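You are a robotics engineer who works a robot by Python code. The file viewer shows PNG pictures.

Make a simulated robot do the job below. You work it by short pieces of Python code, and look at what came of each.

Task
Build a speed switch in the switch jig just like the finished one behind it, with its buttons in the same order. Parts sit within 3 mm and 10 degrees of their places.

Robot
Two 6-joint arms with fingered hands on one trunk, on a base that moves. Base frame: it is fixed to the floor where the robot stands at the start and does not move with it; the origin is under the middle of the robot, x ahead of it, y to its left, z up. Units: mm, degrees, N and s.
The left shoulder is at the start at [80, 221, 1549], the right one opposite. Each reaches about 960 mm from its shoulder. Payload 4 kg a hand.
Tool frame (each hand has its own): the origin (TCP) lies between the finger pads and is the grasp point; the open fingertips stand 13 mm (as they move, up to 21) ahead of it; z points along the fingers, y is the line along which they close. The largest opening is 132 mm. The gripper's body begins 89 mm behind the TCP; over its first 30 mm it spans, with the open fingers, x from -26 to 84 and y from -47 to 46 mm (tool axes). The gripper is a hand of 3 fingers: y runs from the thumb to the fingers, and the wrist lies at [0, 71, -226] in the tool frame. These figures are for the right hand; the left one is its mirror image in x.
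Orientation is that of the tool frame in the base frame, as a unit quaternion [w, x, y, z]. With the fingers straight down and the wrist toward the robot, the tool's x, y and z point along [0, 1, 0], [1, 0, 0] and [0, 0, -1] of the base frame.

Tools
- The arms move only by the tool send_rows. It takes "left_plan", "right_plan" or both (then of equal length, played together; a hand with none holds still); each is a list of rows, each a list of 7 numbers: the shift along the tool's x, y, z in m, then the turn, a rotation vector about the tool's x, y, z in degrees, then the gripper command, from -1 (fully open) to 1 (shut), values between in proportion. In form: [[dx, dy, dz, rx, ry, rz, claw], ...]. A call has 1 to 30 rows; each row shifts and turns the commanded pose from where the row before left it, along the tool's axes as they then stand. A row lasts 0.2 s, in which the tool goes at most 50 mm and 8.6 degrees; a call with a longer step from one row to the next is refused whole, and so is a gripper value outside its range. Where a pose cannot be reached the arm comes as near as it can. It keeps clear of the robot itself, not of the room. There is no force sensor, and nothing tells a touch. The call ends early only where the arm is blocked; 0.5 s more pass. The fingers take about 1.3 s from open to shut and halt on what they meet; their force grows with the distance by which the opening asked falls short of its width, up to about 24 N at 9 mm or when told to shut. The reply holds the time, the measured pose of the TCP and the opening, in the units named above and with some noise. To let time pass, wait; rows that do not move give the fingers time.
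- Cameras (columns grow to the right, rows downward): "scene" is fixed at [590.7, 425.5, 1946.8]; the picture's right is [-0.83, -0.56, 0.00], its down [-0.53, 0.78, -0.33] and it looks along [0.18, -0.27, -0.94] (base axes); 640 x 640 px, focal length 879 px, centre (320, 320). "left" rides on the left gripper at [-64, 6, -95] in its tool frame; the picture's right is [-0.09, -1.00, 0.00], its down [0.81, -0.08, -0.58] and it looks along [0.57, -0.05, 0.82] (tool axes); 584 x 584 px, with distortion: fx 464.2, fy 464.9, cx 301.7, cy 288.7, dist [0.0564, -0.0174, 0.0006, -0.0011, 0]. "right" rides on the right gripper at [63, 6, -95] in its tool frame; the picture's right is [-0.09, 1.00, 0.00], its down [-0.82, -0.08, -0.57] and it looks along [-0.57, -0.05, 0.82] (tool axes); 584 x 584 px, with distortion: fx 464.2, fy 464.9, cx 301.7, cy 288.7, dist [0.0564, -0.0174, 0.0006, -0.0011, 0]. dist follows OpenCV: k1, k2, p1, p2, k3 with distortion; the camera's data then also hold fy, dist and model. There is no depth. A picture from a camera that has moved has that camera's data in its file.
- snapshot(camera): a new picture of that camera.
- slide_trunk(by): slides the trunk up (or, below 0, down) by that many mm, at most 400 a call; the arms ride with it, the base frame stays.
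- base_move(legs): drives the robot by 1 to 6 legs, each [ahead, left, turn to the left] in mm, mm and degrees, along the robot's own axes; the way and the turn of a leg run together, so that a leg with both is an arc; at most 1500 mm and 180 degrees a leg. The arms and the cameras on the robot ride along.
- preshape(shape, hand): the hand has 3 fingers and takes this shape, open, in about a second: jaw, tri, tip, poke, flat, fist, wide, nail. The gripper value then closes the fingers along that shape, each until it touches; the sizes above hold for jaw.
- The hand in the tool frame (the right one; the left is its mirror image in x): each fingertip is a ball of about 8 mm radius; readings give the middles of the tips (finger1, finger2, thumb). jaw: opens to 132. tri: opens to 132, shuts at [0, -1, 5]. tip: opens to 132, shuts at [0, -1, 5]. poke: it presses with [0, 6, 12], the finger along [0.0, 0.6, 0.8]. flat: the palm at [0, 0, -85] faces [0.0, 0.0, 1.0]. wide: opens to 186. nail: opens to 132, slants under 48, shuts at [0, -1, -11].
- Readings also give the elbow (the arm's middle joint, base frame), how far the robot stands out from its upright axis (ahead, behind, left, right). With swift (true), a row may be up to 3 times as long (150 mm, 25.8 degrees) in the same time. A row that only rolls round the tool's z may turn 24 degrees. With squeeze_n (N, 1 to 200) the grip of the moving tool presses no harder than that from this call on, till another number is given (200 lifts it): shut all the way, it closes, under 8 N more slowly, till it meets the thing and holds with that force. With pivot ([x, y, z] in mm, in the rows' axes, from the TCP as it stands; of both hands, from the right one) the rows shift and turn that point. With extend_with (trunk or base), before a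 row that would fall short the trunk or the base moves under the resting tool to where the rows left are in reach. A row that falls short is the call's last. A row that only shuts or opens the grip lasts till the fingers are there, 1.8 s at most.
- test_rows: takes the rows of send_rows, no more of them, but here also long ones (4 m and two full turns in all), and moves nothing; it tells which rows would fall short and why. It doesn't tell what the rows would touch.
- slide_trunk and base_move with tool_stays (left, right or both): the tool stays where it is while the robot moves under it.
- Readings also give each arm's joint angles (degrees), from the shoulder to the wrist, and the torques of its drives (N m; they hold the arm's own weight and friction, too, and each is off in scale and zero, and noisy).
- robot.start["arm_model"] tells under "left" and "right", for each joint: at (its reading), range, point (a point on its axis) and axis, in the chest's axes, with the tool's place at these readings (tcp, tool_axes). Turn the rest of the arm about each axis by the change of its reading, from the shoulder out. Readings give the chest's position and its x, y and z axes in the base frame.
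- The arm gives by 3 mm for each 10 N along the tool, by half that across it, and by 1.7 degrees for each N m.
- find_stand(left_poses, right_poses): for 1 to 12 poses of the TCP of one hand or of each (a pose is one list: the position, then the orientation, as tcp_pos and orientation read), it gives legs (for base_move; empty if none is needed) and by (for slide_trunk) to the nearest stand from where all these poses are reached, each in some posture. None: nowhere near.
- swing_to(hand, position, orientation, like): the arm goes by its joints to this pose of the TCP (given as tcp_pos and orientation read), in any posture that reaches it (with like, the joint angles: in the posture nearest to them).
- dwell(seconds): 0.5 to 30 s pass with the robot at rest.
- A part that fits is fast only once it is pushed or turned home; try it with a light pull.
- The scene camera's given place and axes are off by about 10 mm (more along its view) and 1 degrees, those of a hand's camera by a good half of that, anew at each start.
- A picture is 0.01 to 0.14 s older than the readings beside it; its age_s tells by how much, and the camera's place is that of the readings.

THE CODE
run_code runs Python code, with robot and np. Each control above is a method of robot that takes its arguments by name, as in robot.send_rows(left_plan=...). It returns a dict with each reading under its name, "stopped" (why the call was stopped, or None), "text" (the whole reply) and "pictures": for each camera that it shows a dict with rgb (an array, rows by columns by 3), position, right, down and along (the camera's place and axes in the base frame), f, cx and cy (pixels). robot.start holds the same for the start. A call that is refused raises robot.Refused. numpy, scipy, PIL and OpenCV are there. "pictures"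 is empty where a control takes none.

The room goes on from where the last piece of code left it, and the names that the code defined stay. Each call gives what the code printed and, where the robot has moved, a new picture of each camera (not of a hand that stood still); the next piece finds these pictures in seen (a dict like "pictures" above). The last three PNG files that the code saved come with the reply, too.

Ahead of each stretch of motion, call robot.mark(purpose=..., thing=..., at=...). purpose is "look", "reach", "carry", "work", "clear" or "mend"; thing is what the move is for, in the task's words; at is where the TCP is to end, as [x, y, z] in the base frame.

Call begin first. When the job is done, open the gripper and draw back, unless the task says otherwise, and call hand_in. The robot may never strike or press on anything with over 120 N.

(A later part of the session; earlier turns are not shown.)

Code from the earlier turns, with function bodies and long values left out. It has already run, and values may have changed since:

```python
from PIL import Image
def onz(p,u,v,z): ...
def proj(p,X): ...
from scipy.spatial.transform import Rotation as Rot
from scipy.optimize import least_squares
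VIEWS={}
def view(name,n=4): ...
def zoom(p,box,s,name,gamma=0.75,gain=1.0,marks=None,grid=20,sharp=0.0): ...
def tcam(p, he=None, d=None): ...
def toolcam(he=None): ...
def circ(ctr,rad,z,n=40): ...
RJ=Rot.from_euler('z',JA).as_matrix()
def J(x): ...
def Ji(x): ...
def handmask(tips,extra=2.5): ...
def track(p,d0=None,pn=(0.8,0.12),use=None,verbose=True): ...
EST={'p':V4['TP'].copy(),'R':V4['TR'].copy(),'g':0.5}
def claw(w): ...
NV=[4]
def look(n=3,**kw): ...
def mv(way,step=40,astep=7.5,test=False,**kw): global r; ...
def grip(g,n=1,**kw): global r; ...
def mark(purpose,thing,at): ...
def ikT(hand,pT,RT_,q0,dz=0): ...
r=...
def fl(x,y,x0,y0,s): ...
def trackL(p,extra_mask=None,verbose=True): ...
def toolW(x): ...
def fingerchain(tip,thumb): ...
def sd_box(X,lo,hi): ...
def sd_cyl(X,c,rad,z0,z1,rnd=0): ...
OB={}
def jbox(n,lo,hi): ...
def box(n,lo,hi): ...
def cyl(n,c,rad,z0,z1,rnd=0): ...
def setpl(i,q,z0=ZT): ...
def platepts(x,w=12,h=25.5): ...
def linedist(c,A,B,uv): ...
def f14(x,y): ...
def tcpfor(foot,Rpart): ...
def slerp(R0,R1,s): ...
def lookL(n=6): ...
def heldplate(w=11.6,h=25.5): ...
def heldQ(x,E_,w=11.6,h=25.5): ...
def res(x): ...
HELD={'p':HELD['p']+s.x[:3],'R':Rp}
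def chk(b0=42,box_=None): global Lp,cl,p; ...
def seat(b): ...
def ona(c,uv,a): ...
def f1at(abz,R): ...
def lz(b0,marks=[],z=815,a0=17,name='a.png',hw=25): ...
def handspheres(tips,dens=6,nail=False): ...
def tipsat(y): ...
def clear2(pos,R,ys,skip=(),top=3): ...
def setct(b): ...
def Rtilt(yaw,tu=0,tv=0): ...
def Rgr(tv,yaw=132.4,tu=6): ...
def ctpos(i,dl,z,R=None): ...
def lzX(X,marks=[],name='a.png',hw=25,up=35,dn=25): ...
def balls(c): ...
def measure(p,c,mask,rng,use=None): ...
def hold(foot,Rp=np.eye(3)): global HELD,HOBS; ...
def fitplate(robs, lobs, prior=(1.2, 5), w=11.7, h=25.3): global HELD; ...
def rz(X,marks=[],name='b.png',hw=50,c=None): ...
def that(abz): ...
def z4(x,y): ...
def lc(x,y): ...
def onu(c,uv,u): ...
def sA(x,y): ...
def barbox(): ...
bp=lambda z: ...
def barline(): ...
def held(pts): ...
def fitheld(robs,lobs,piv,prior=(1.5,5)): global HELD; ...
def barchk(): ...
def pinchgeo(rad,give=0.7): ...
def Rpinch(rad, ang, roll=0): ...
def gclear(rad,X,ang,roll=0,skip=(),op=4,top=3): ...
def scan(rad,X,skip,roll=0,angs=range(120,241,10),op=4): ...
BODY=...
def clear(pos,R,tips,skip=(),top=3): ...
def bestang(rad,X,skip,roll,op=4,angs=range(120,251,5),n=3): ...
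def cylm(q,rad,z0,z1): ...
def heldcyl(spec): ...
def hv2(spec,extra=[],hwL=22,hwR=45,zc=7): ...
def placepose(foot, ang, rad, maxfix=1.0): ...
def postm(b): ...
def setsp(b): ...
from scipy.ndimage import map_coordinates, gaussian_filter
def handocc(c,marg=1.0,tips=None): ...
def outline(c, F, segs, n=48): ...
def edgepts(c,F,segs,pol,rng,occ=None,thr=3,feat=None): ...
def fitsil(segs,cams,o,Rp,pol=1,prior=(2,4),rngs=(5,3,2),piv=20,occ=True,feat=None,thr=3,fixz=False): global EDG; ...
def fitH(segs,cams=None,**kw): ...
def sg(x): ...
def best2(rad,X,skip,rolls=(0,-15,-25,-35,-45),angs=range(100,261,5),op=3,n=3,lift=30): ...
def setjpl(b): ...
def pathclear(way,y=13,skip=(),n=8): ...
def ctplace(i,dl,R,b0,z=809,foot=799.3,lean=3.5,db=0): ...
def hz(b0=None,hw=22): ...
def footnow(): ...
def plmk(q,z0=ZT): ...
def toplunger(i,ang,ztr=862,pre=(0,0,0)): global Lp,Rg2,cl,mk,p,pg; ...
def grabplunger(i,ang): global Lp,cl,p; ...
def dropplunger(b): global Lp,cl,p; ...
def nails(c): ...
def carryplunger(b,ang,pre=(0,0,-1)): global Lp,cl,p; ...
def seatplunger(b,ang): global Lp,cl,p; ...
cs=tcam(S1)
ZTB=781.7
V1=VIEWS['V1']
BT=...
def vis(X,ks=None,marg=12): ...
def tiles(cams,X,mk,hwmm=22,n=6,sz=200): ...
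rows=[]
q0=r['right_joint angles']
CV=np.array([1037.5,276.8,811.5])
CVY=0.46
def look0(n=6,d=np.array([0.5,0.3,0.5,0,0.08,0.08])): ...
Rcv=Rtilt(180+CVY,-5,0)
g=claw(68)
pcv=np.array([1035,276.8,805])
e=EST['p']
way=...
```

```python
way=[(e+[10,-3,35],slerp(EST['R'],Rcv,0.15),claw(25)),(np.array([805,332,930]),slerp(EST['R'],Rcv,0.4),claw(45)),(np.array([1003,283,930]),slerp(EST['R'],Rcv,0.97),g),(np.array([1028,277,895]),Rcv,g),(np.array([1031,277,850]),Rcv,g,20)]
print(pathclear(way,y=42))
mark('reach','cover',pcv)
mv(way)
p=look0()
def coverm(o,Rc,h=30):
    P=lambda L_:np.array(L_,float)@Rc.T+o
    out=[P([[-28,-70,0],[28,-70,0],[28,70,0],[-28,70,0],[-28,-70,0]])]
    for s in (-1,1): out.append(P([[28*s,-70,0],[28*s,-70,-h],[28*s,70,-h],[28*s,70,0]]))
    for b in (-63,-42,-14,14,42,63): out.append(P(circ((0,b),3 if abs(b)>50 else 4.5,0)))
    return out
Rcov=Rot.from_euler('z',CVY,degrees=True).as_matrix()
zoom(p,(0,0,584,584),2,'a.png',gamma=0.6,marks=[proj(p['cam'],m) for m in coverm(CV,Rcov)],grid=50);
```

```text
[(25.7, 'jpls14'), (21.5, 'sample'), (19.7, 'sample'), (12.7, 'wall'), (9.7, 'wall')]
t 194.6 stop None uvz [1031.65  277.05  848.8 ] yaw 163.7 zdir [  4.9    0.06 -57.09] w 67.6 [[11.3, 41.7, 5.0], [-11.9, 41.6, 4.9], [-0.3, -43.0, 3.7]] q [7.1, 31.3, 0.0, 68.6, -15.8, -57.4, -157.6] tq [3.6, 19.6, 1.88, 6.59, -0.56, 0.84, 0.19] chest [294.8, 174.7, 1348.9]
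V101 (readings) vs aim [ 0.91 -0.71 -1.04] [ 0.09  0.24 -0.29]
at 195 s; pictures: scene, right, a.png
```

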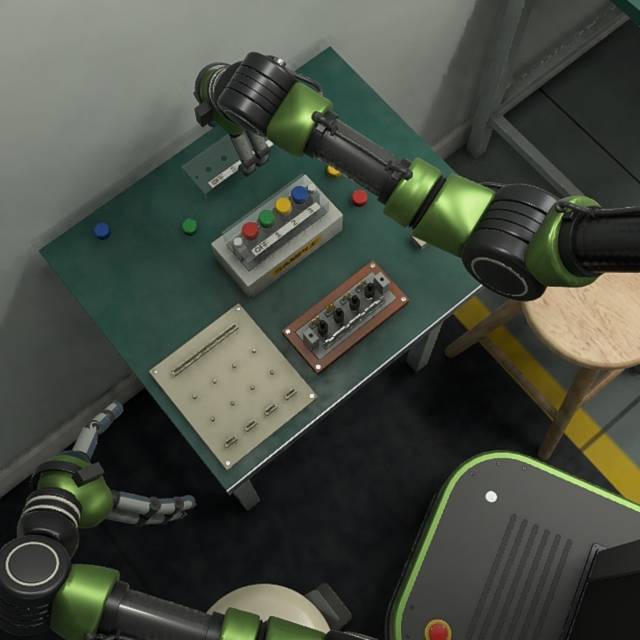

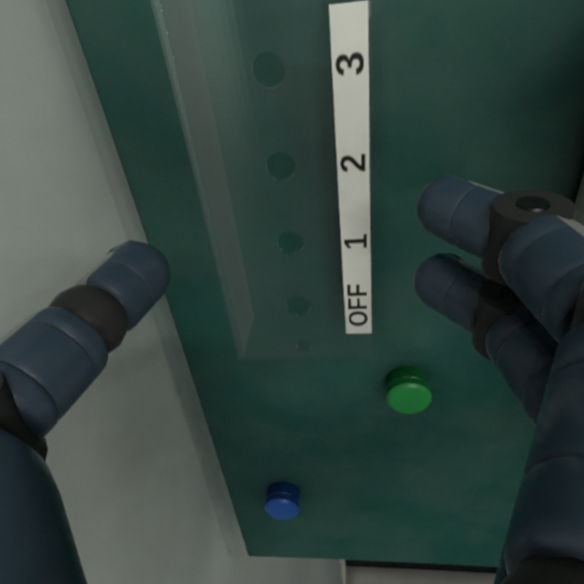

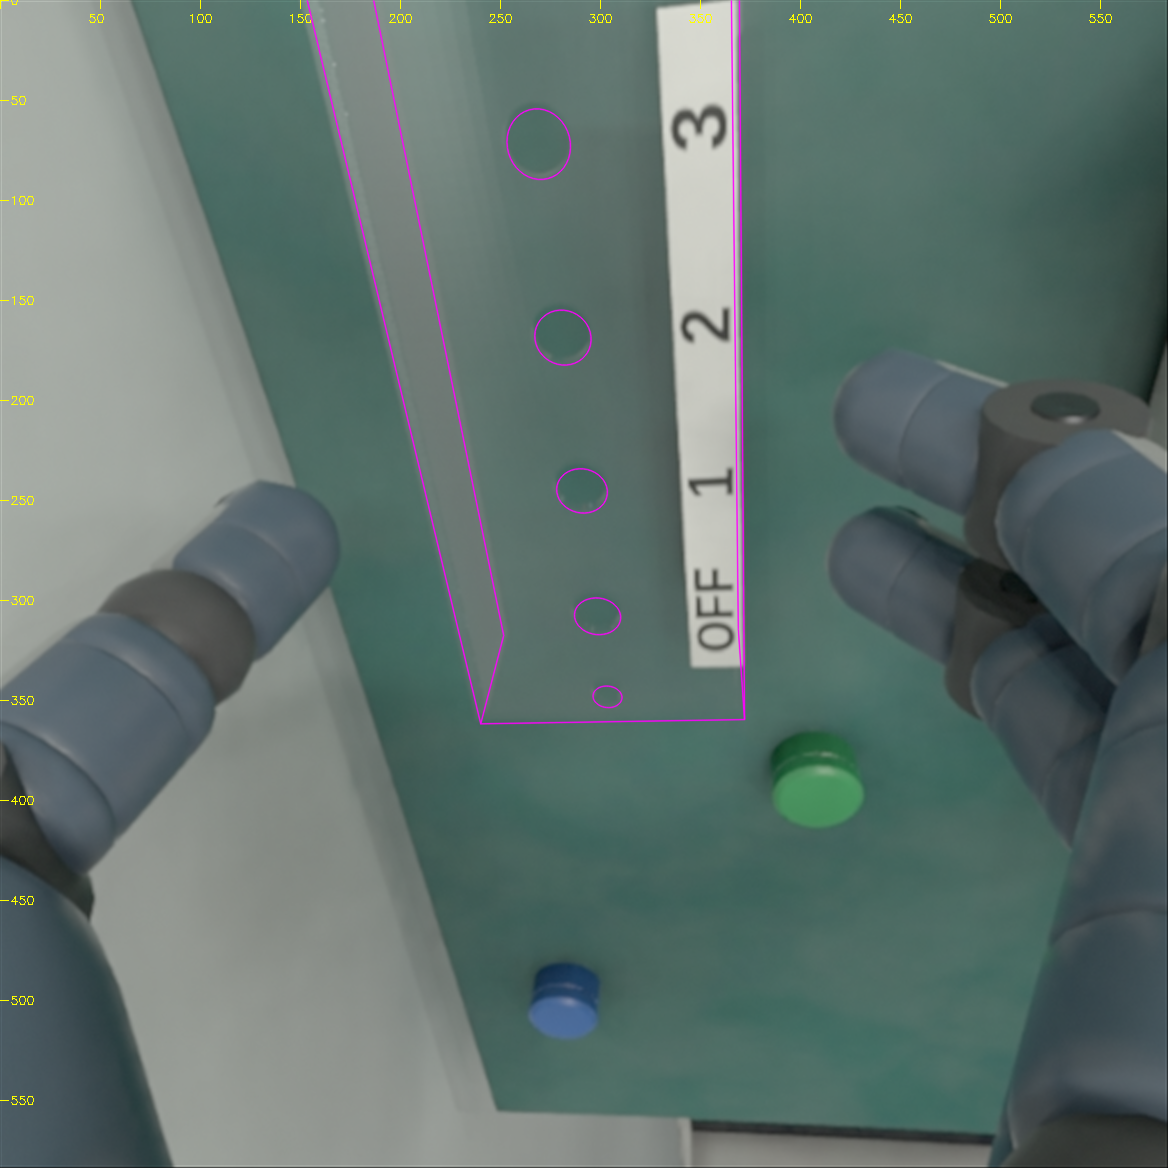

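```python
def fitcirc(c,X,rad,nrm_R=np.eye(3),pol=1,rng=4,thr=0.8):
    # refines a ring's place in the picture; gives edge points
    a=np.linspace(0,2*np.pi,40,endpoint=False); L_=np.c_[np.cos(a),np.sin(a),0*a]
    U=proj(c,X+rad*L_@nrm_R.T); U2=proj(c,X+(rad+.1)*L_@nrm_R.T); N=(U2-U); N/=np.linalg.norm(N,axis=1)[:,None]
    g=gaussian_filter(c['rgb'].astype(float)@[.6,.1,.3],0.8); ts=np.arange(-rng,rng+.01,.25); out=[]
    for u,n in zip(U,N):
        Q=u+ts[:,None]*n; d=np.gradient(map_coordinates(g,[Q[:,1],Q[:,0]],order=1),ts)*pol; k=d.argmax()
        if d[k]>thr and 0<k<len(ts)-1: out.append(Q[k])
    return np.array(out)
c=p['cam']
im1=zoom(c,(235,35,385,205),6,None,gamma=0.6,gain=1.6,grid=10); im2=zoom(c,(235,205,385,375),6,None,gamma=0.6,gain=1.6,grid=10)
Image.fromarray(np.hstack([im1,im2])).save('a.png')
def lineedge(c,A,B,rng=4,n=25,pol=-1,s0=.08,s1=.92,occ=None,thr=4):
    # edge points along the 3D segment A-B; the normal points to the right of A->B in the picture
    S_=np.linspace(s0,s1,n); X=A+S_[:,None]*(B-A); U=proj(c,X); t=proj(c,X+(B-A)*1e-3)-U; t/=np.linalg.norm(t,axis=1)[:,None]; N=np.c_[-t[:,1],t[:,0]]
    g=gaussian_filter(c['rgb'].astype(float).mean(2),0.6); ts=np.arange(-rng,rng+.01,.125); out=[]
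    for s,u,nn in zip(S_,U,N):
        Q=u+ts[:,None]*nn
        if Q.min()<1 or Q.max()>582: continue
        if occ is not None and occ[np.round(Q[:,1]).astype(int),np.round(Q[:,0]).astype(int)].any(): continue
        d=np.gradient(map_coordinates(g,[Q[:,1],Q[:,0]],order=3,prefilter=False),ts); d=np.abs(d) if pol==0 else d*pol; k=d.argmax()
        if d[k]>thr and 0<k<len(ts)-1: out.append((s,Q[k],nn))
    return out
for q in [(328.5,4),(368,0.5),(372,333),(345.5,333)]: print(onz(c,*q,811.5)-CV)
```

```text
[-17.15 -56.7    0.  ]
[-27.23 -56.6    0.  ]
[-28.56  55.32   0.  ]
[-18.08  55.11   0.  ]
at 195 s; pictures: a.png
```

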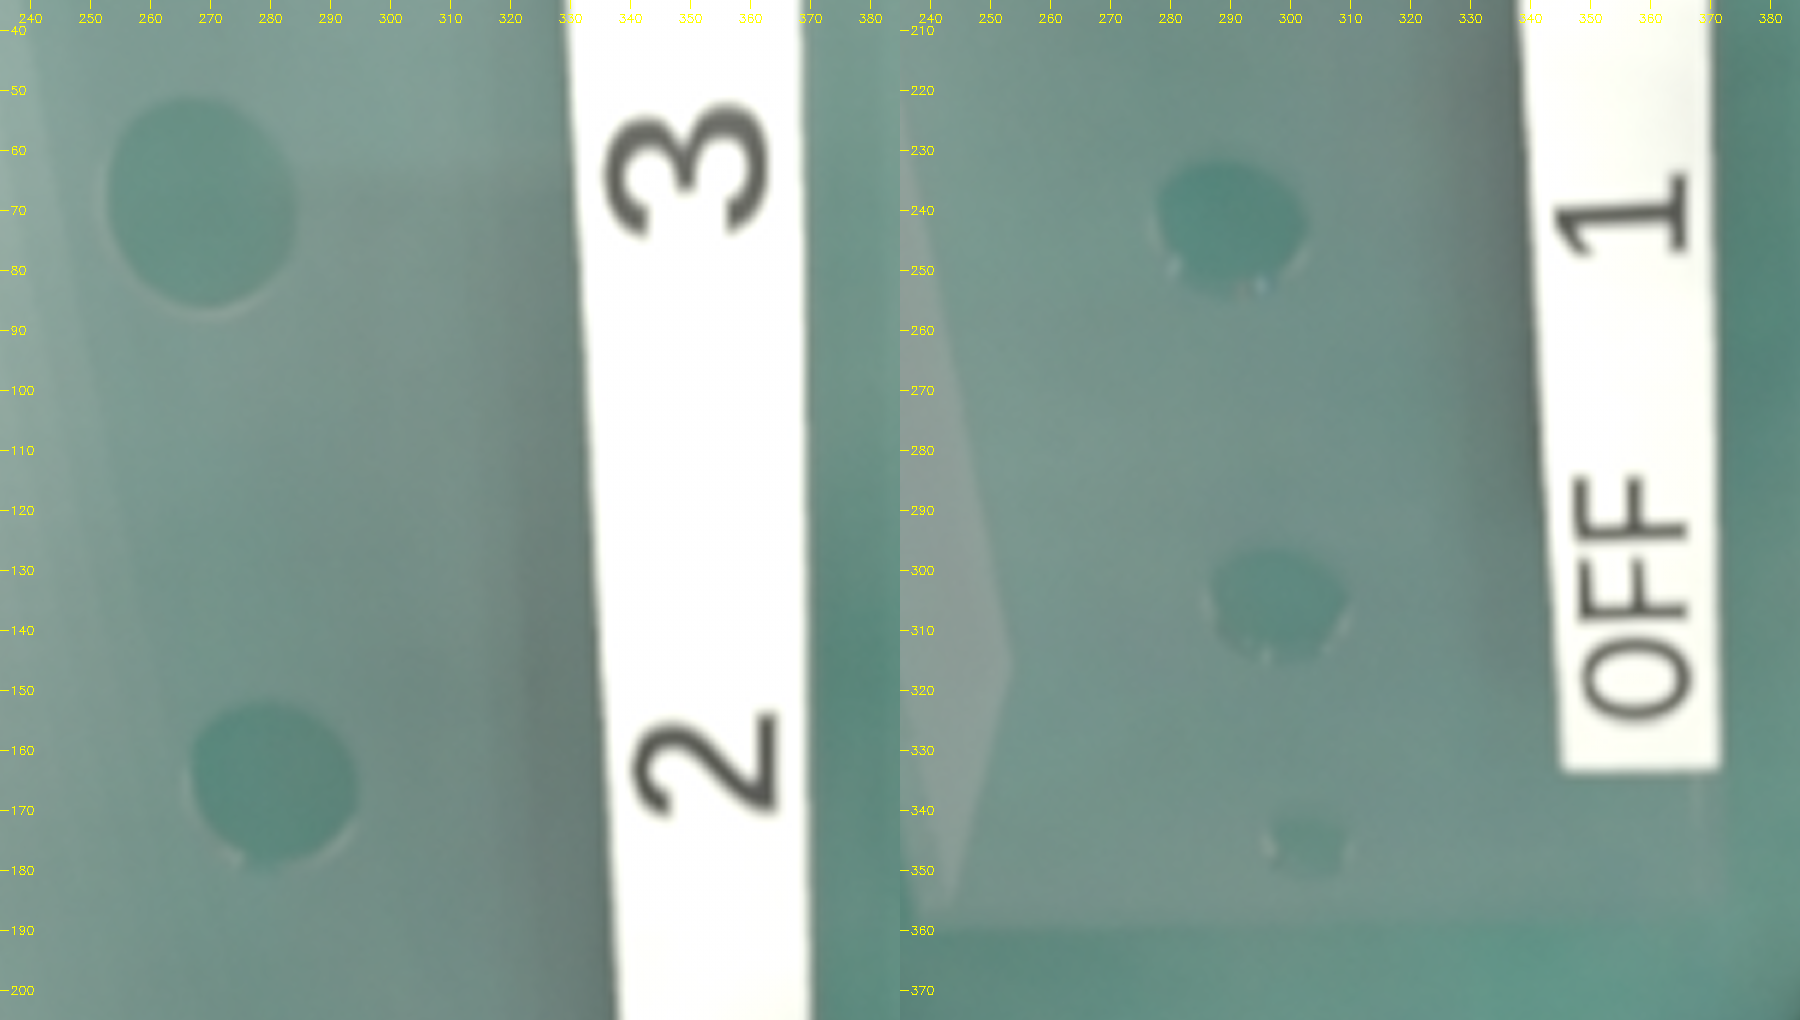

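```python
hp=[(268.6,68.7),(280.7,165.4),(290.2,242.6),(298.1,305.4),(303,346.2)]; hb=np.array([-42,-14,14,42,63.])
def rs(x): return (proj(c,np.c_[0*hb,hb,0*hb]@Rot.from_euler('z',x[3],degrees=True).as_matrix().T+x[:3])-hp).ravel()
s=least_squares(rs,[*CV,CVY]); print(s.x,s.fun.round(1))
o_=s.x[:3]; Rcov=Rot.from_euler('z',s.x[3],degrees=True).as_matrix()
P_=lambda L_:np.array(L_,float)@Rcov.T+o_
LB=[-27.9,-17.6,-56,56]
for nm,A,B in [('back',(-17.6,-56,0),(-17.6,56,0)),('front',(-27.9,-56,0),(-27.9,56,0)),('OFF end',(-17.6,56,0),(-27.9,56,0)),('3 end',(-17.6,-56,0),(-27.9,-56,0)),('far edge',(28,-56,0),(28,70,0)),('end',(28,70,0),(-28,70,0))]:
    E=lineedge(c,P_(A),P_(B),pol=0,thr=1.5,rng=4 if nm!='3 end' else 1.5)
    if E: L_=(np.array([onz(c,*e[1],o_[2]) for e in E])-o_)@Rcov; print(nm,len(E),np.median(L_,0),L_[[0,-1]].round(2).tolist())
for q in [(252.6,68),(284.7,69),(268.5,51),(269,86.3),(296.5,346),(309.5,346)]: print((onz(c,*q,o_[2])-o_)@Rcov)
print('buttons',[(n,onz(c,*q,793.7)) for n,q in (('green',(409,397.5)),('blue',(282,508)))],BT)
```

```text
[1037.62  275.94  811.05    0.43] [-0.  -0.2  0.   0.3  0.1  0.  -0.1  0.2  0.  -0.3]
back 23 [-17.6   -3.92   0.  ] [[-17.57, -47.04, 0.0], [-17.7, 47.04, 0.0]]
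front 24 [-27.88  -1.96   0.  ] [[-27.73, -47.05, 0.0], [-28.0, 47.04, 0.0]]
OFF end 25 [-22.74  56.72   0.  ] [[-18.41, 56.66, 0.0], [-27.08, 56.72, 0.0]]
far edge 25 [28.9   7.16  0.  ] [[29.07, -45.78, 0.0], [28.71, 60.1, 0.0]]
end 9 [15.73 70.22  0.  ] [[23.55, 70.22, 0.0], [7.85, 70.14, 0.0]]
[  4.5  -42.48   0.  ]
[ -4.53 -41.53   0.  ]
[ -0.58 -46.32   0.  ]
[  0.52 -37.42   0.  ]
[ 2.72 62.98  0.  ]
[-2.69 63.12  0.  ]
buttons [('green', array([990.13, 389.58, 793.7 ])), ('blue', array([1064.68,  491.12,  793.7 ]))] {'blue': array([1063.8 ,  493.77,  795.  ]), 'green': array([988.39, 391.62, 795.  ]), 'yellow': array([928.4 , 169.38, 795.  ]), 'red': array([868.65, 171.53, 795.  ])}
at 195 s; pictures: none, as the robot has not moved
```

```python
CV=o_.copy(); CVY=0.43
LZ=0.4; LBL=[]
for nm,A,B in [('back',(-17.6,-56,LZ),(-17.6,56,LZ)),('front',(-27.9,-56,LZ),(-27.9,56,LZ)),('OFF end',(-17.6,56,LZ),(-27.9,56,LZ))]:
    E=lineedge(c,P_(A),P_(B),pol=0,thr=1.5); L_=(np.array([onz(c,*e[1],o_[2]+LZ) for e in E])-o_)@Rcov; LBL.append(np.median(L_,0)[1 if 'end' in nm else 0])
LBL.append(np.mean([((onz(c,*q,o_[2]+LZ)-o_)@Rcov)[1] for q in [(328.5,4),(368,0.5)]])); print(LBL)
Rcv=Rtilt(180+CVY,-5,0); pcv=np.array([CV[0]-2,CV[1],804.7])
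mv([(pcv+[0,0,26],Rcv,g),(pcv,Rcv,g,9)])
p=look0()
def labelm(o,Rc): return np.array([[LBL[0],LBL[3],LZ],[LBL[0],LBL[2],LZ],[LBL[1],LBL[2],LZ],[LBL[1],LBL[3],LZ],[LBL[0],LBL[3],LZ]])@Rc.T+o
def dense(m,n=12): return np.vstack([a+np.linspace(0,1,n)[:,None]*(b-a) for a,b in zip(m[:-1],m[1:])]) if len(m)<8 else m
def showcover(o,Rc,extra=[],name='a.png'): zoom(p,(0,0,584,584),2,name,gamma=0.6,marks=[proj(p['cam'],dense(m)) for m in coverm(o,Rc)+[labelm(o,Rc)]+extra],grid=50)
showcover(CV,Rcov)
```

```text
[np.float64(-17.63961750141405), np.float64(-27.861357897547798), np.float64(56.39316257452655), np.float64(-55.611603129902434)]
t 195.9 stop None uvz [1033.98  275.86  804.9 ] yaw 164.2 zdir [  4.9    0.08 -57.09] w 67.6 [[11.3, 41.7, 5.0], [-11.9, 41.6, 4.9], [-0.3, -43.0, 3.7]] q [7.4, 32.0, 0.0, 60.3, -16.7, -49.9, -155.8] tq [2.61, 20.01, 1.8, 6.91, -0.54, 0.83, 0.19] chest [294.9, 174.7, 1348.9]
V102 (readings) vs aim [-1.55 -1.11  1.19] [0.11 0.22 0.22]
at 196 s; pictures: scene, right, a.png
```

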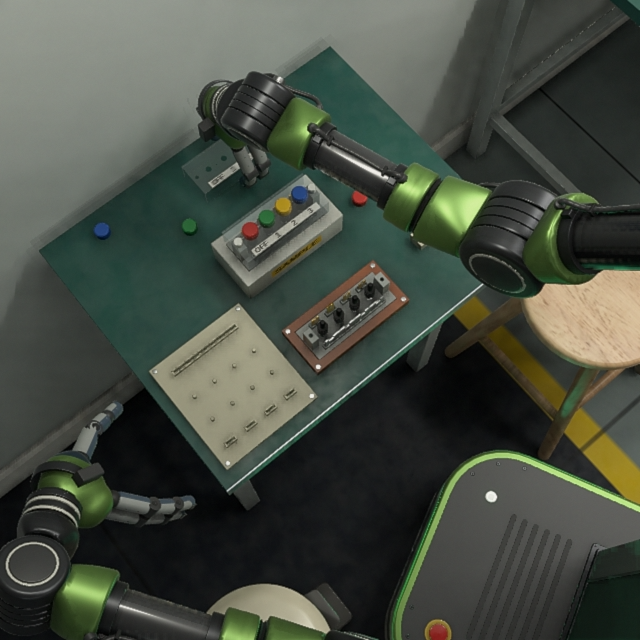

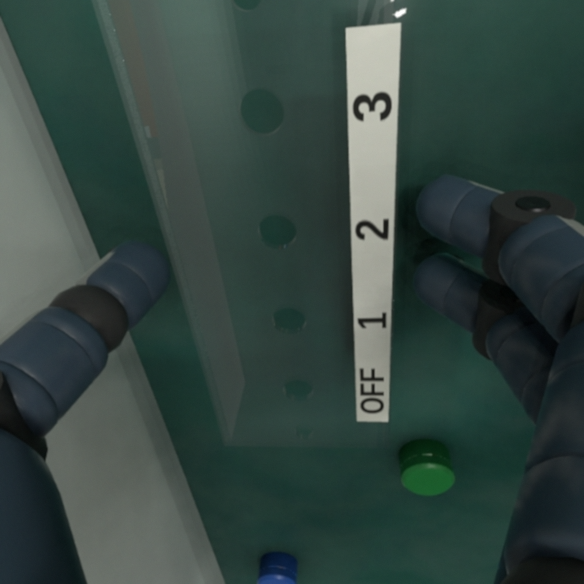

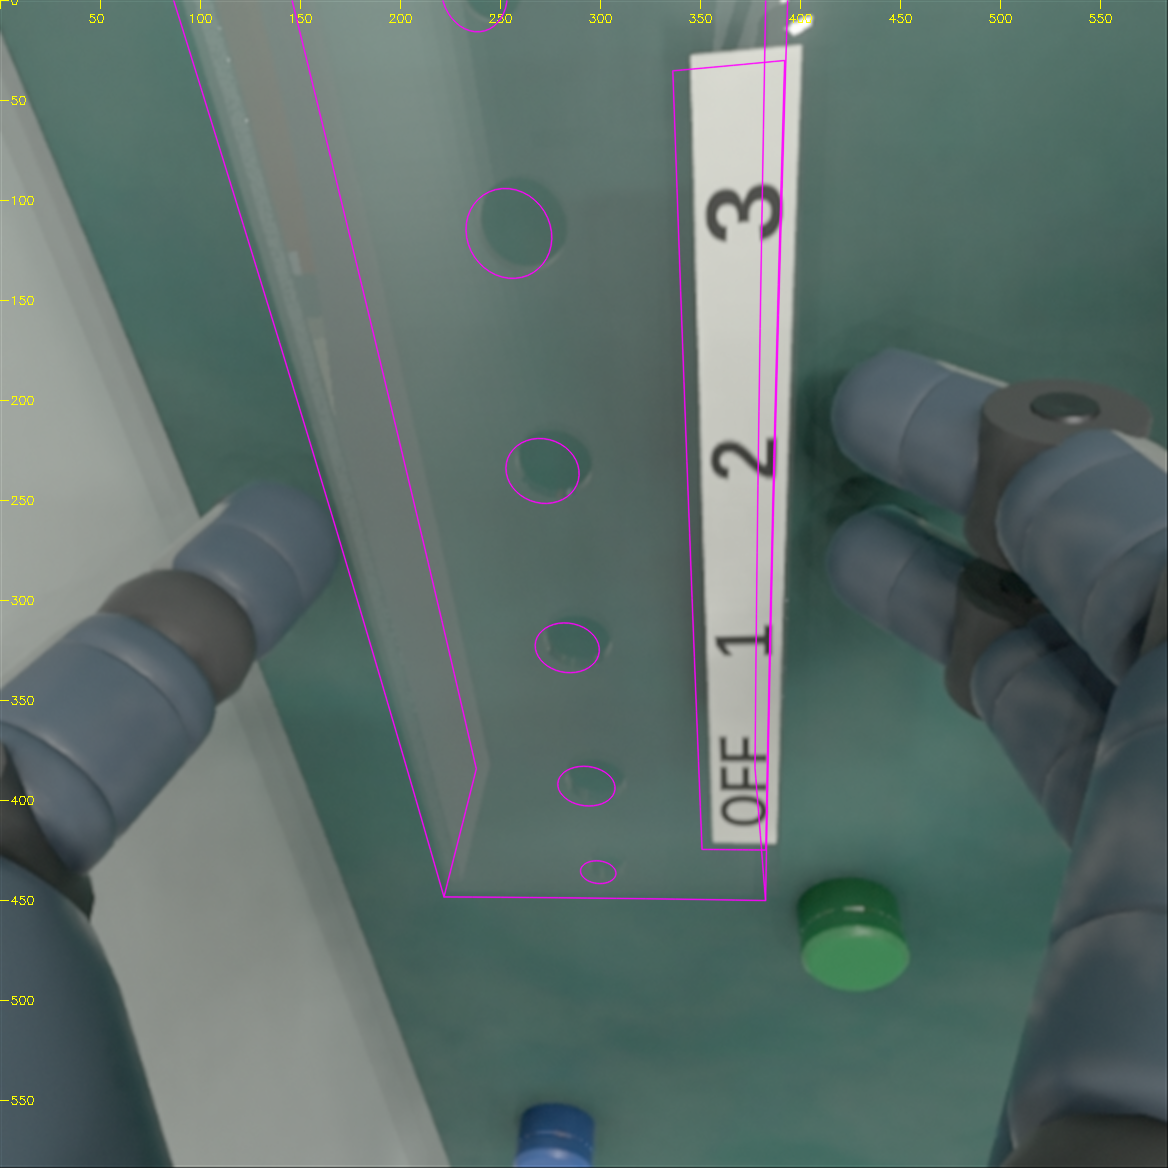

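```python
def fitlabel(o,Rc,cam=None,prior=(3,3),fixed=None,rngs=(10,4,2),holes=True):
    cam=cam or p['cam']; o0=np.array(o,float); x=np.zeros(6); occ=handocc(cam,1.5)
    def pose(x): return o0+x[:3],Rot.from_rotvec(np.radians(x[3:])).as_matrix()@Rc
    a0,a1,b1,b0=LBL
    segs=[((a0,b0,LZ),(a0,b1,LZ)),((a0,b1,LZ),(a1,b1,LZ)),((a1,b1,LZ),(a1,b0,LZ)),((a1,b0,LZ),(a0,b0,LZ))]
    for rng in rngs:
        oo,R=pose(x); obs=[]; ctr=proj(cam,np.array([(a0+a1)/2,0,LZ])@R.T+oo)
        for A,B in segs:
            A=np.array(A);B=np.array(B); U=proj(cam,np.array([A,B])@R.T+oo); t=U[1]-U[0]; pol=1 if np.array([-t[1],t[0]])@(ctr-U.mean(0))>0 else -1
            long=abs(A[1]-B[1])>50
            for s,q,n in lineedge(cam,A@R.T+oo,B@R.T+oo,rng=rng,n=24 if long else 6,pol=pol,s0=.03 if long else .2,s1=.97 if long else .8,occ=occ,thr=8): obs.append((A+s*(B-A),q,n))
        L_=np.array([k[0] for k in obs]); Q=np.array([k[1] for k in obs]); N=np.array([k[2] for k in obs])
        def res(x):
            oo,R=pose(x); out=[((proj(cam,L_@R.T+oo)-Q)*N).sum(1)/0.3,x[:3]/prior[0],x[3:]/prior[1]]
            if fixed is not None: out.append((proj(cam,np.array([f[0] for f in fixed],float)@R.T+oo)-[f[1] for f in fixed]).ravel()/0.4)
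            return np.concatenate(out)
        s=least_squares(res,x,loss='soft_l1'); x=s.x
    print('label n',len(obs),'mad %.2f'%(np.median(np.abs(s.fun))*.3),'x',x,'sd',np.sqrt(np.diag(np.linalg.inv(s.jac.T@s.jac))))
    return pose(x)
o1,R1=fitlabel(CV,Rcov,prior=(3,0.3)); EST['p']=EST['p']+(CV-o1); print('TCP rel cover',EST['p']-CV)
grip(1,squeeze_n=10)
p=look0()
o1,R1=fitlabel(o1,Rcov); print(o1,Rot.from_matrix(R1).as_euler('xyz',degrees=True))
showcover(o1,R1)
```

```text
label n 60 mad 0.06 x [-1.7  -0.97 -0.87  0.34  0.02  0.06] sd [0.01 0.04 0.22 0.15 0.29 0.02]
TCP rel cover [-1.85 -0.14 -4.29]
t 197.3 stop None uvz [1033.89  275.83  805.2 ] yaw 164.2 zdir [  4.9    0.08 -57.09] w 53.2 [[12.4, 36.0, 5.9], [-11.9, 35.0, 5.6], [-0.3, -36.5, 3.7]] q [7.4, 32.0, 0.0, 60.3, -16.7, -50.0, -155.8] tq [3.23, 19.13, 2.03, 5.63, -0.47, 0.7, 0.19] chest [294.7, 174.7, 1348.9]
V103 (readings) vs aim [-1.77 -1.   -0.47] [-0.   -0.01 -0.01]
label n 53 mad 0.00 x [-1.64  0.01  0.82  0.41 -0.79  0.1 ] sd [0.02 0.05 0.6  0.18 1.16 0.02]
[1034.28  274.98  811.  ] [ 0.4  -0.79  0.52]
at 197 s; pictures: scene, right, a.png
```

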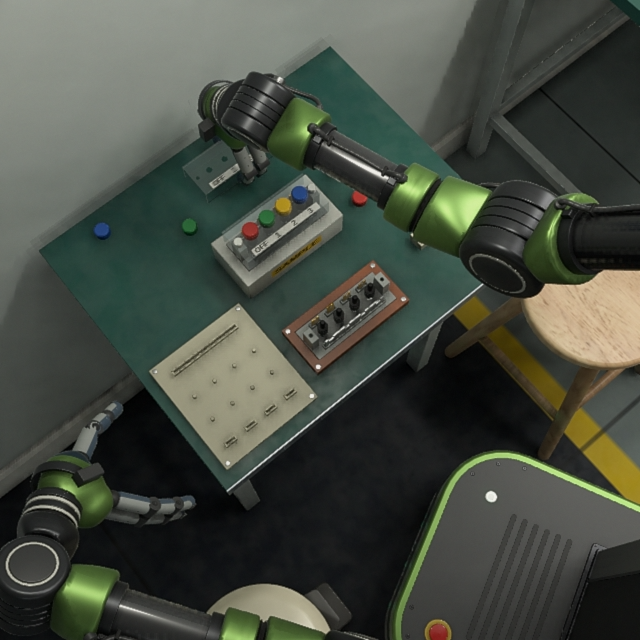

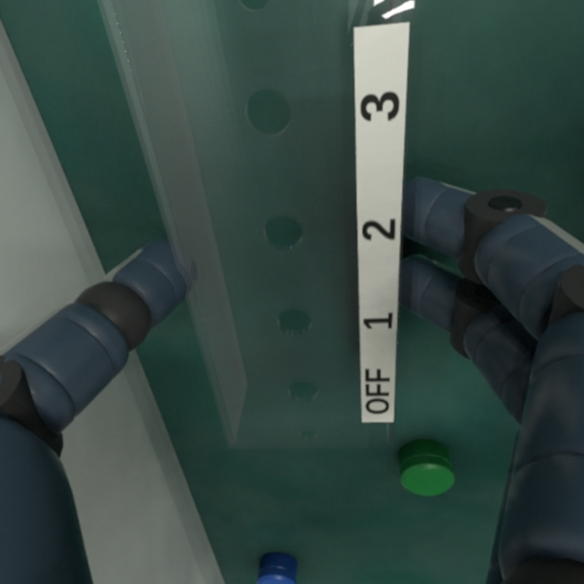

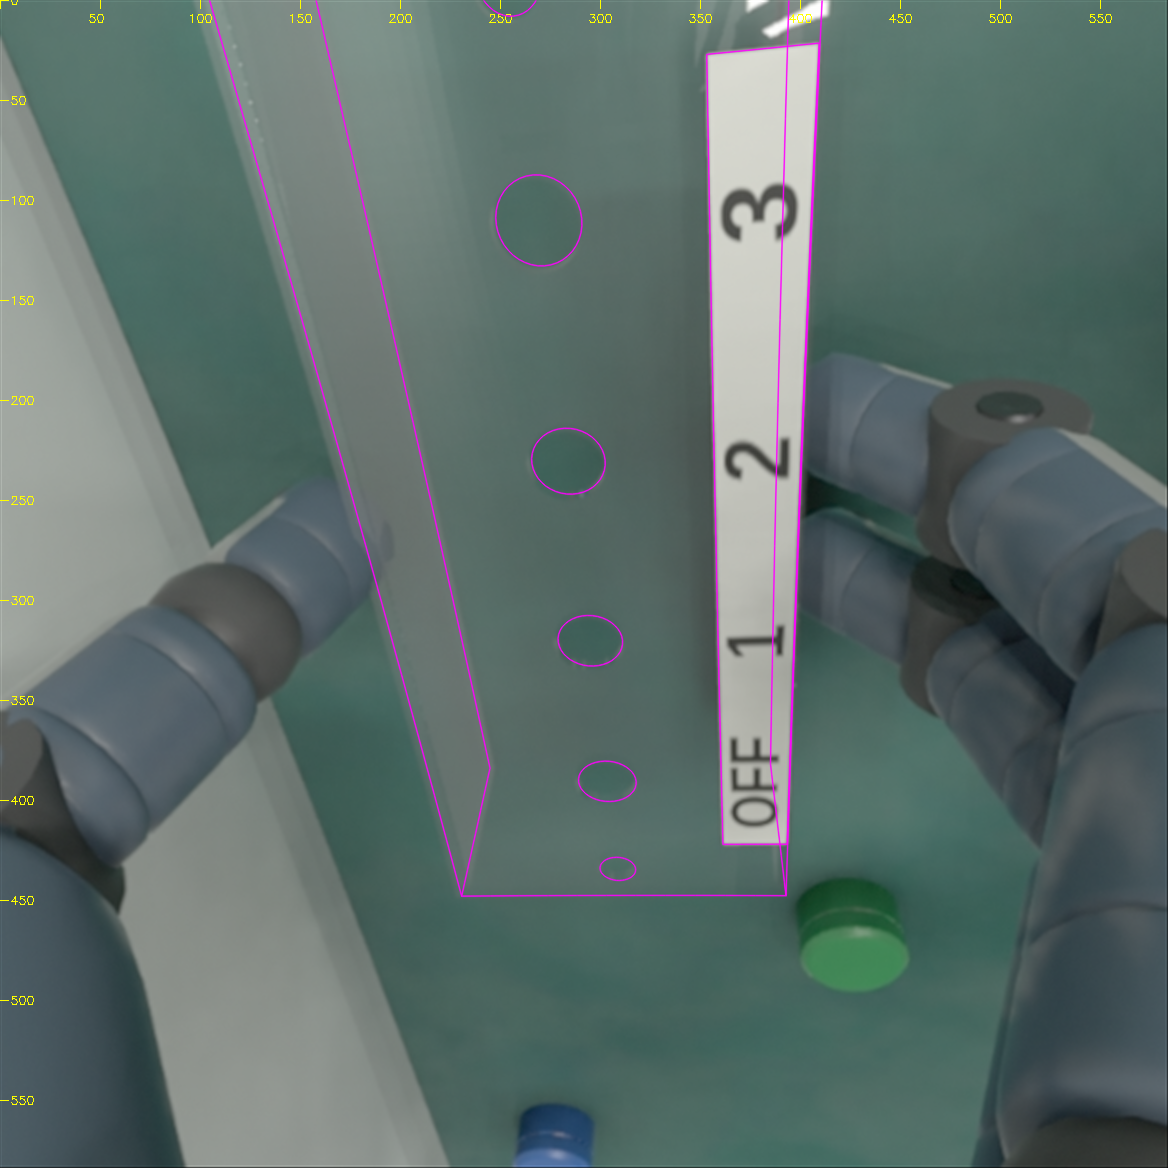

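```python
o1,R1=fitlabel(o1,Rot.from_euler('xyz',[0.4,0,0.5],degrees=True).as_matrix(),prior=(3,0.3),rngs=(3,2))
hold(o1,R1); OB.pop('cover'); print(HELD['p'])
ph,Rh=tcpfor(J((0,0,856)),RJ@Rot.from_euler('x',0.0,degrees=True).as_matrix())
e=EST['p'].copy(); R0=EST['R'].copy()
way=[(e+[-1,0,12],R0,1,12),(e+[-8,0,60],R0,1,25),(np.array([1012,278,915]),R0,1),(np.array([985,281,940]),R0,1),(np.array([795,300,940]),Rh,1),(np.array([757,303,915]),Rh,1),(ph+[1,0,25],Rh,1),(ph,Rh,1,12)]
print(pathclear(way,y=36))
def coverclear(way):
    pts=np.array([[a,b,z] for a in (-28.5,28.5) for b in np.linspace(-70,70,15) for z in (0,-15,-30)]+[[a,b,-2] for a in (-15,0,15) for b in np.linspace(-70,70,15)],float)@HELD['R'].T+HELD['p']
    p0,R0=EST['p'],EST['R']; out=[]
    for w in way:
        out.append(min((round(float(f(pts@slerp(R0,w[1],s).T+p0+(w[0]-p0)*s).min()),1),n) for s in np.linspace(0,1,8) for n,f in OB.items() if n!='table')); p0,R0=w[0],w[1]
    return out
print(coverclear(way)); mv(way,test=True)
```

```text
label n 53 mad 0.02 x [-0.    0.01 -0.34  0.03 -0.04  0.03] sd [0.02 0.04 0.22 0.14 0.3  0.02]
[-0.19 -0.65 -4.34]
[(6.3, 'table'), (9.2, 'wall'), (16.2, 'wall'), (30.2, 'wall'), (28.8, 'sample'), (41.6, 'sample'), (31.6, 'jpls-14'), (23.9, 'jpls-14')]
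[(44.5, 'wall'), (45.5, 'wall'), (52.5, 'wall'), (46.6, 'sample'), (21.1, 'sample'), (37.4, 'sample'), (25.0, 'jpls-42'), (9.3, 'jpls-42')]
19 every row is in reach
right fingertips at the last pose, as now bent (base frame): [[760.0, 81.0, 840.0], [767.0, 104.0, 841.0], [831.0, 73.0, 849.0]]
at 197 s; pictures: scene
```

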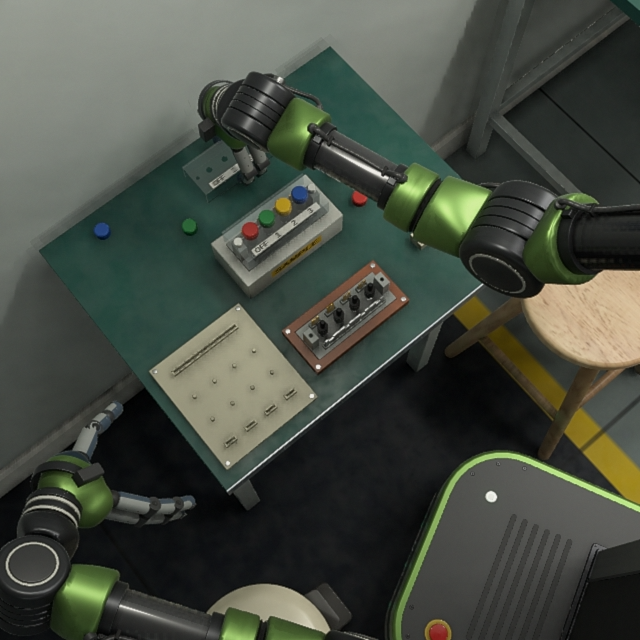

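```python
mark('carry','cover',ph+[0,0,-25])
mv(way)
p=look(); Lp=lookL(); cl=Lp['cam']
def covstate():
    o=held([0,0,0]); R=EST['R']@HELD['R']; print('cover abz',Ji(o),'rot',Rot.from_matrix(RJ.T@R).as_euler('xyz',degrees=True)); return o,R
o1,R1=covstate()
o1,R1=fitlabel(o1,R1,prior=(1,1),rngs=(6,3,2)); hold(o1,R1); covstate()
stems=[J(circ((0,b),2.7,844.3)) for b in (-42,-14,14,42)]
showcover(o1,R1,stems)
lzX(J((0,40,835)),coverm(o1,R1)+[labelm(o1,R1)],name='b.png',hw=50,up=50,dn=50)
```

```text
t 201.6 stop None uvz [739.53 306.57 848.4 ] yaw 164.3 zdir [  4.84  -0.58 -57.09] w 52.9 [[12.4, 35.7, 5.7], [-11.9, 35.0, 5.6], [-0.3, -36.5, 3.7]] q [-15.2, -5.6, 0.0, 118.2, -28.7, -77.4, -142.1] tq [3.35, 7.83, 1.5, 4.82, -0.89, 0.91, 0.26] chest [294.1, 176.1, 1348.6]
track n 551 mad 0.30 d [-0.12 -0.71  1.84 -0.08  0.17  0.07] TCP [740.04 305.91 849.87] sd [0.16 0.11 0.19]
V104 vs aim [ 0.23  1.93 -1.75] [-0.36 -0.09  0.15]
L track 526 mad 0.24 [ 1.51 -0.71  1.11  0.22  0.27 -0.14]
cover abz [  0.23   1.96 854.25] rot [-0.36 -0.09  0.15]
label n 51 mad 0.12 x [ 0.11  0.3  -0.32 -0.4  -0.7  -0.05] sd [0.02 0.04 0.46 0.18 0.86 0.03]
cover abz [  0.34   2.26 853.93] rot [-0.76 -0.78  0.11]
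at 202 s; pictures: scene, right, a.png, b.png
```

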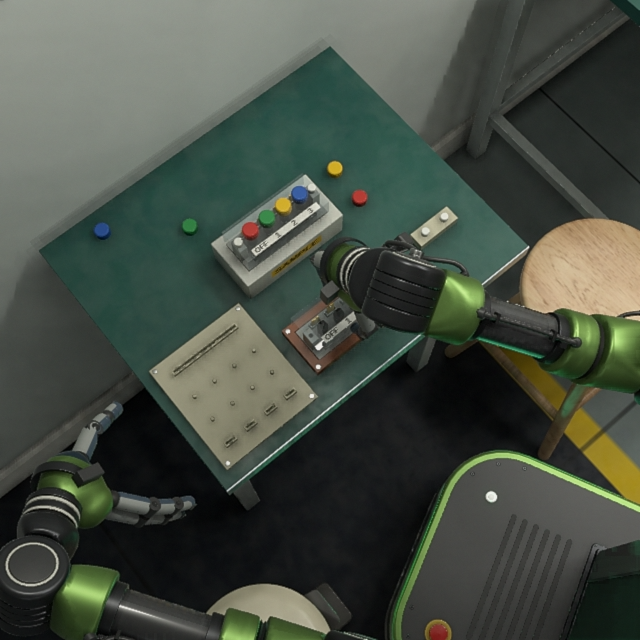

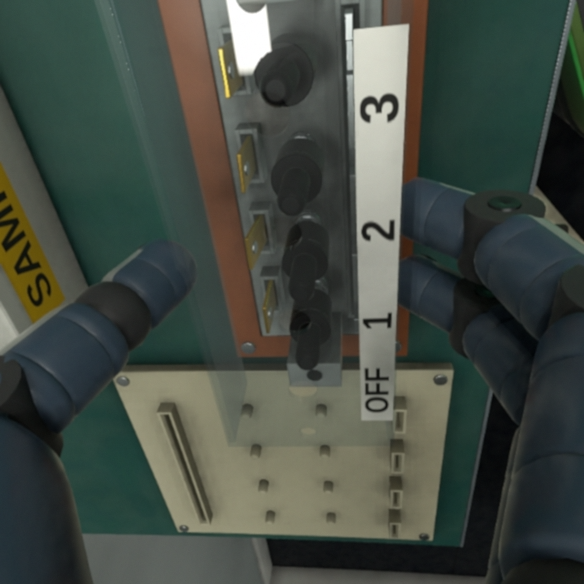

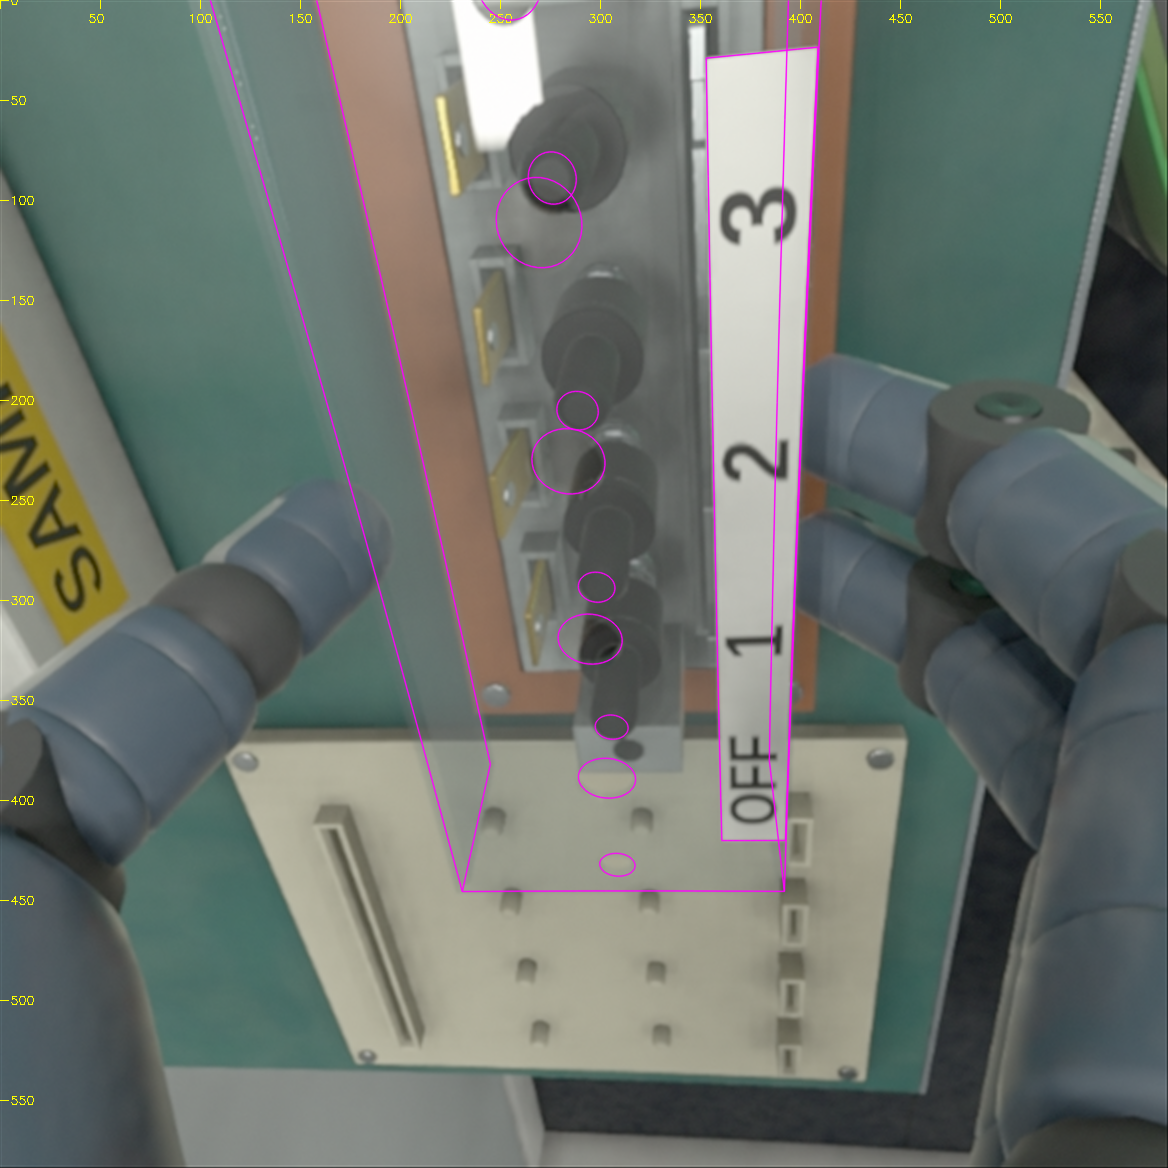

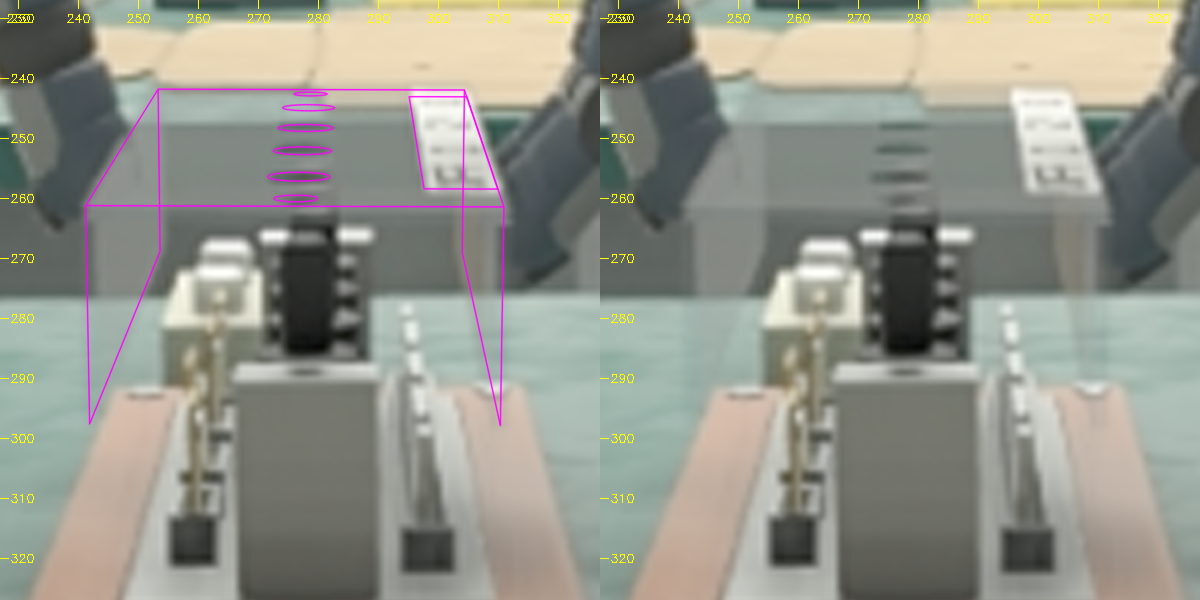

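```python
ph,Rh=tcpfor(J((0,0.2,848.6)),RJ@Rot.from_euler('xy',[0.2,-0.3],degrees=True).as_matrix())
mv([(ph,Rh,1,3)])
def covlook(hw=50):
    global p,Lp,cl,o1,R1
    p=look(); Lp=lookL(); cl=Lp['cam']
    o1,R1=covstate(); o1,R1=fitlabel(o1,R1,prior=(0.5,0.5),rngs=(5,3,2)); hold(o1,R1); covstate()
    mk=[proj(p['cam'],dense(m)) for m in coverm(o1,R1)[3:]+[labelm(o1,R1)]+stems+[J(circ((0,b),2.9,828.6)) for b in (-63,63)]]
    a=zoom(p,(220,0,420,460),2.6,None,gamma=0.6,gain=1.1,marks=mk,grid=20); b=zoom(p,(220,0,420,460),2.6,None,gamma=0.6,gain=1.1,sharp=1,grid=20); Image.fromarray(np.hstack([a,b])).save('a.png')
    lzX(J((0,40,835)),coverm(o1,R1)+[labelm(o1,R1)],name='b.png',hw=hw,up=hw,dn=hw)
covlook()
```

```text
t 202.5 stop None uvz [740.85 304.56 843.6 ] yaw 163.8 zdir [  4.78   0.29 -57.1 ] w 52.9 [[12.3, 34.0, 5.1], [-12.5, 33.5, 5.6], [-0.3, -36.5, 3.7]] q [-14.4, -6.0, 0.0, 117.6, -28.0, -76.0, -141.4] tq [3.58, 7.51, 1.15, 5.67, -0.77, 0.86, 0.2] chest [294.0, 176.1, 1348.6]
track n 567 mad 0.29 d [-0.75 -0.1   1.1  -0.06  0.17  0.12] TCP [740.9  303.58 843.01] sd [0.15 0.09 0.16]
V105 vs aim [ 1.23 -0.34 -1.53] [-0.12 -0.34 -0.36]
L track 529 mad 0.28 [ 1.31 -0.73  1.15  0.21  0.26 -0.12]
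cover abz [  1.2   -0.14 847.08] rot [ 0.08 -0.64 -0.36]
label n 49 mad 0.10 x [ 0.16 -0.07  0.28  0.09 -0.    0.  ] sd [0.02 0.04 0.27 0.16 0.44 0.03]
cover abz [  1.36  -0.21 847.35] rot [ 0.18 -0.65 -0.36]
at 202 s; pictures: scene, right, a.png, b.png
```

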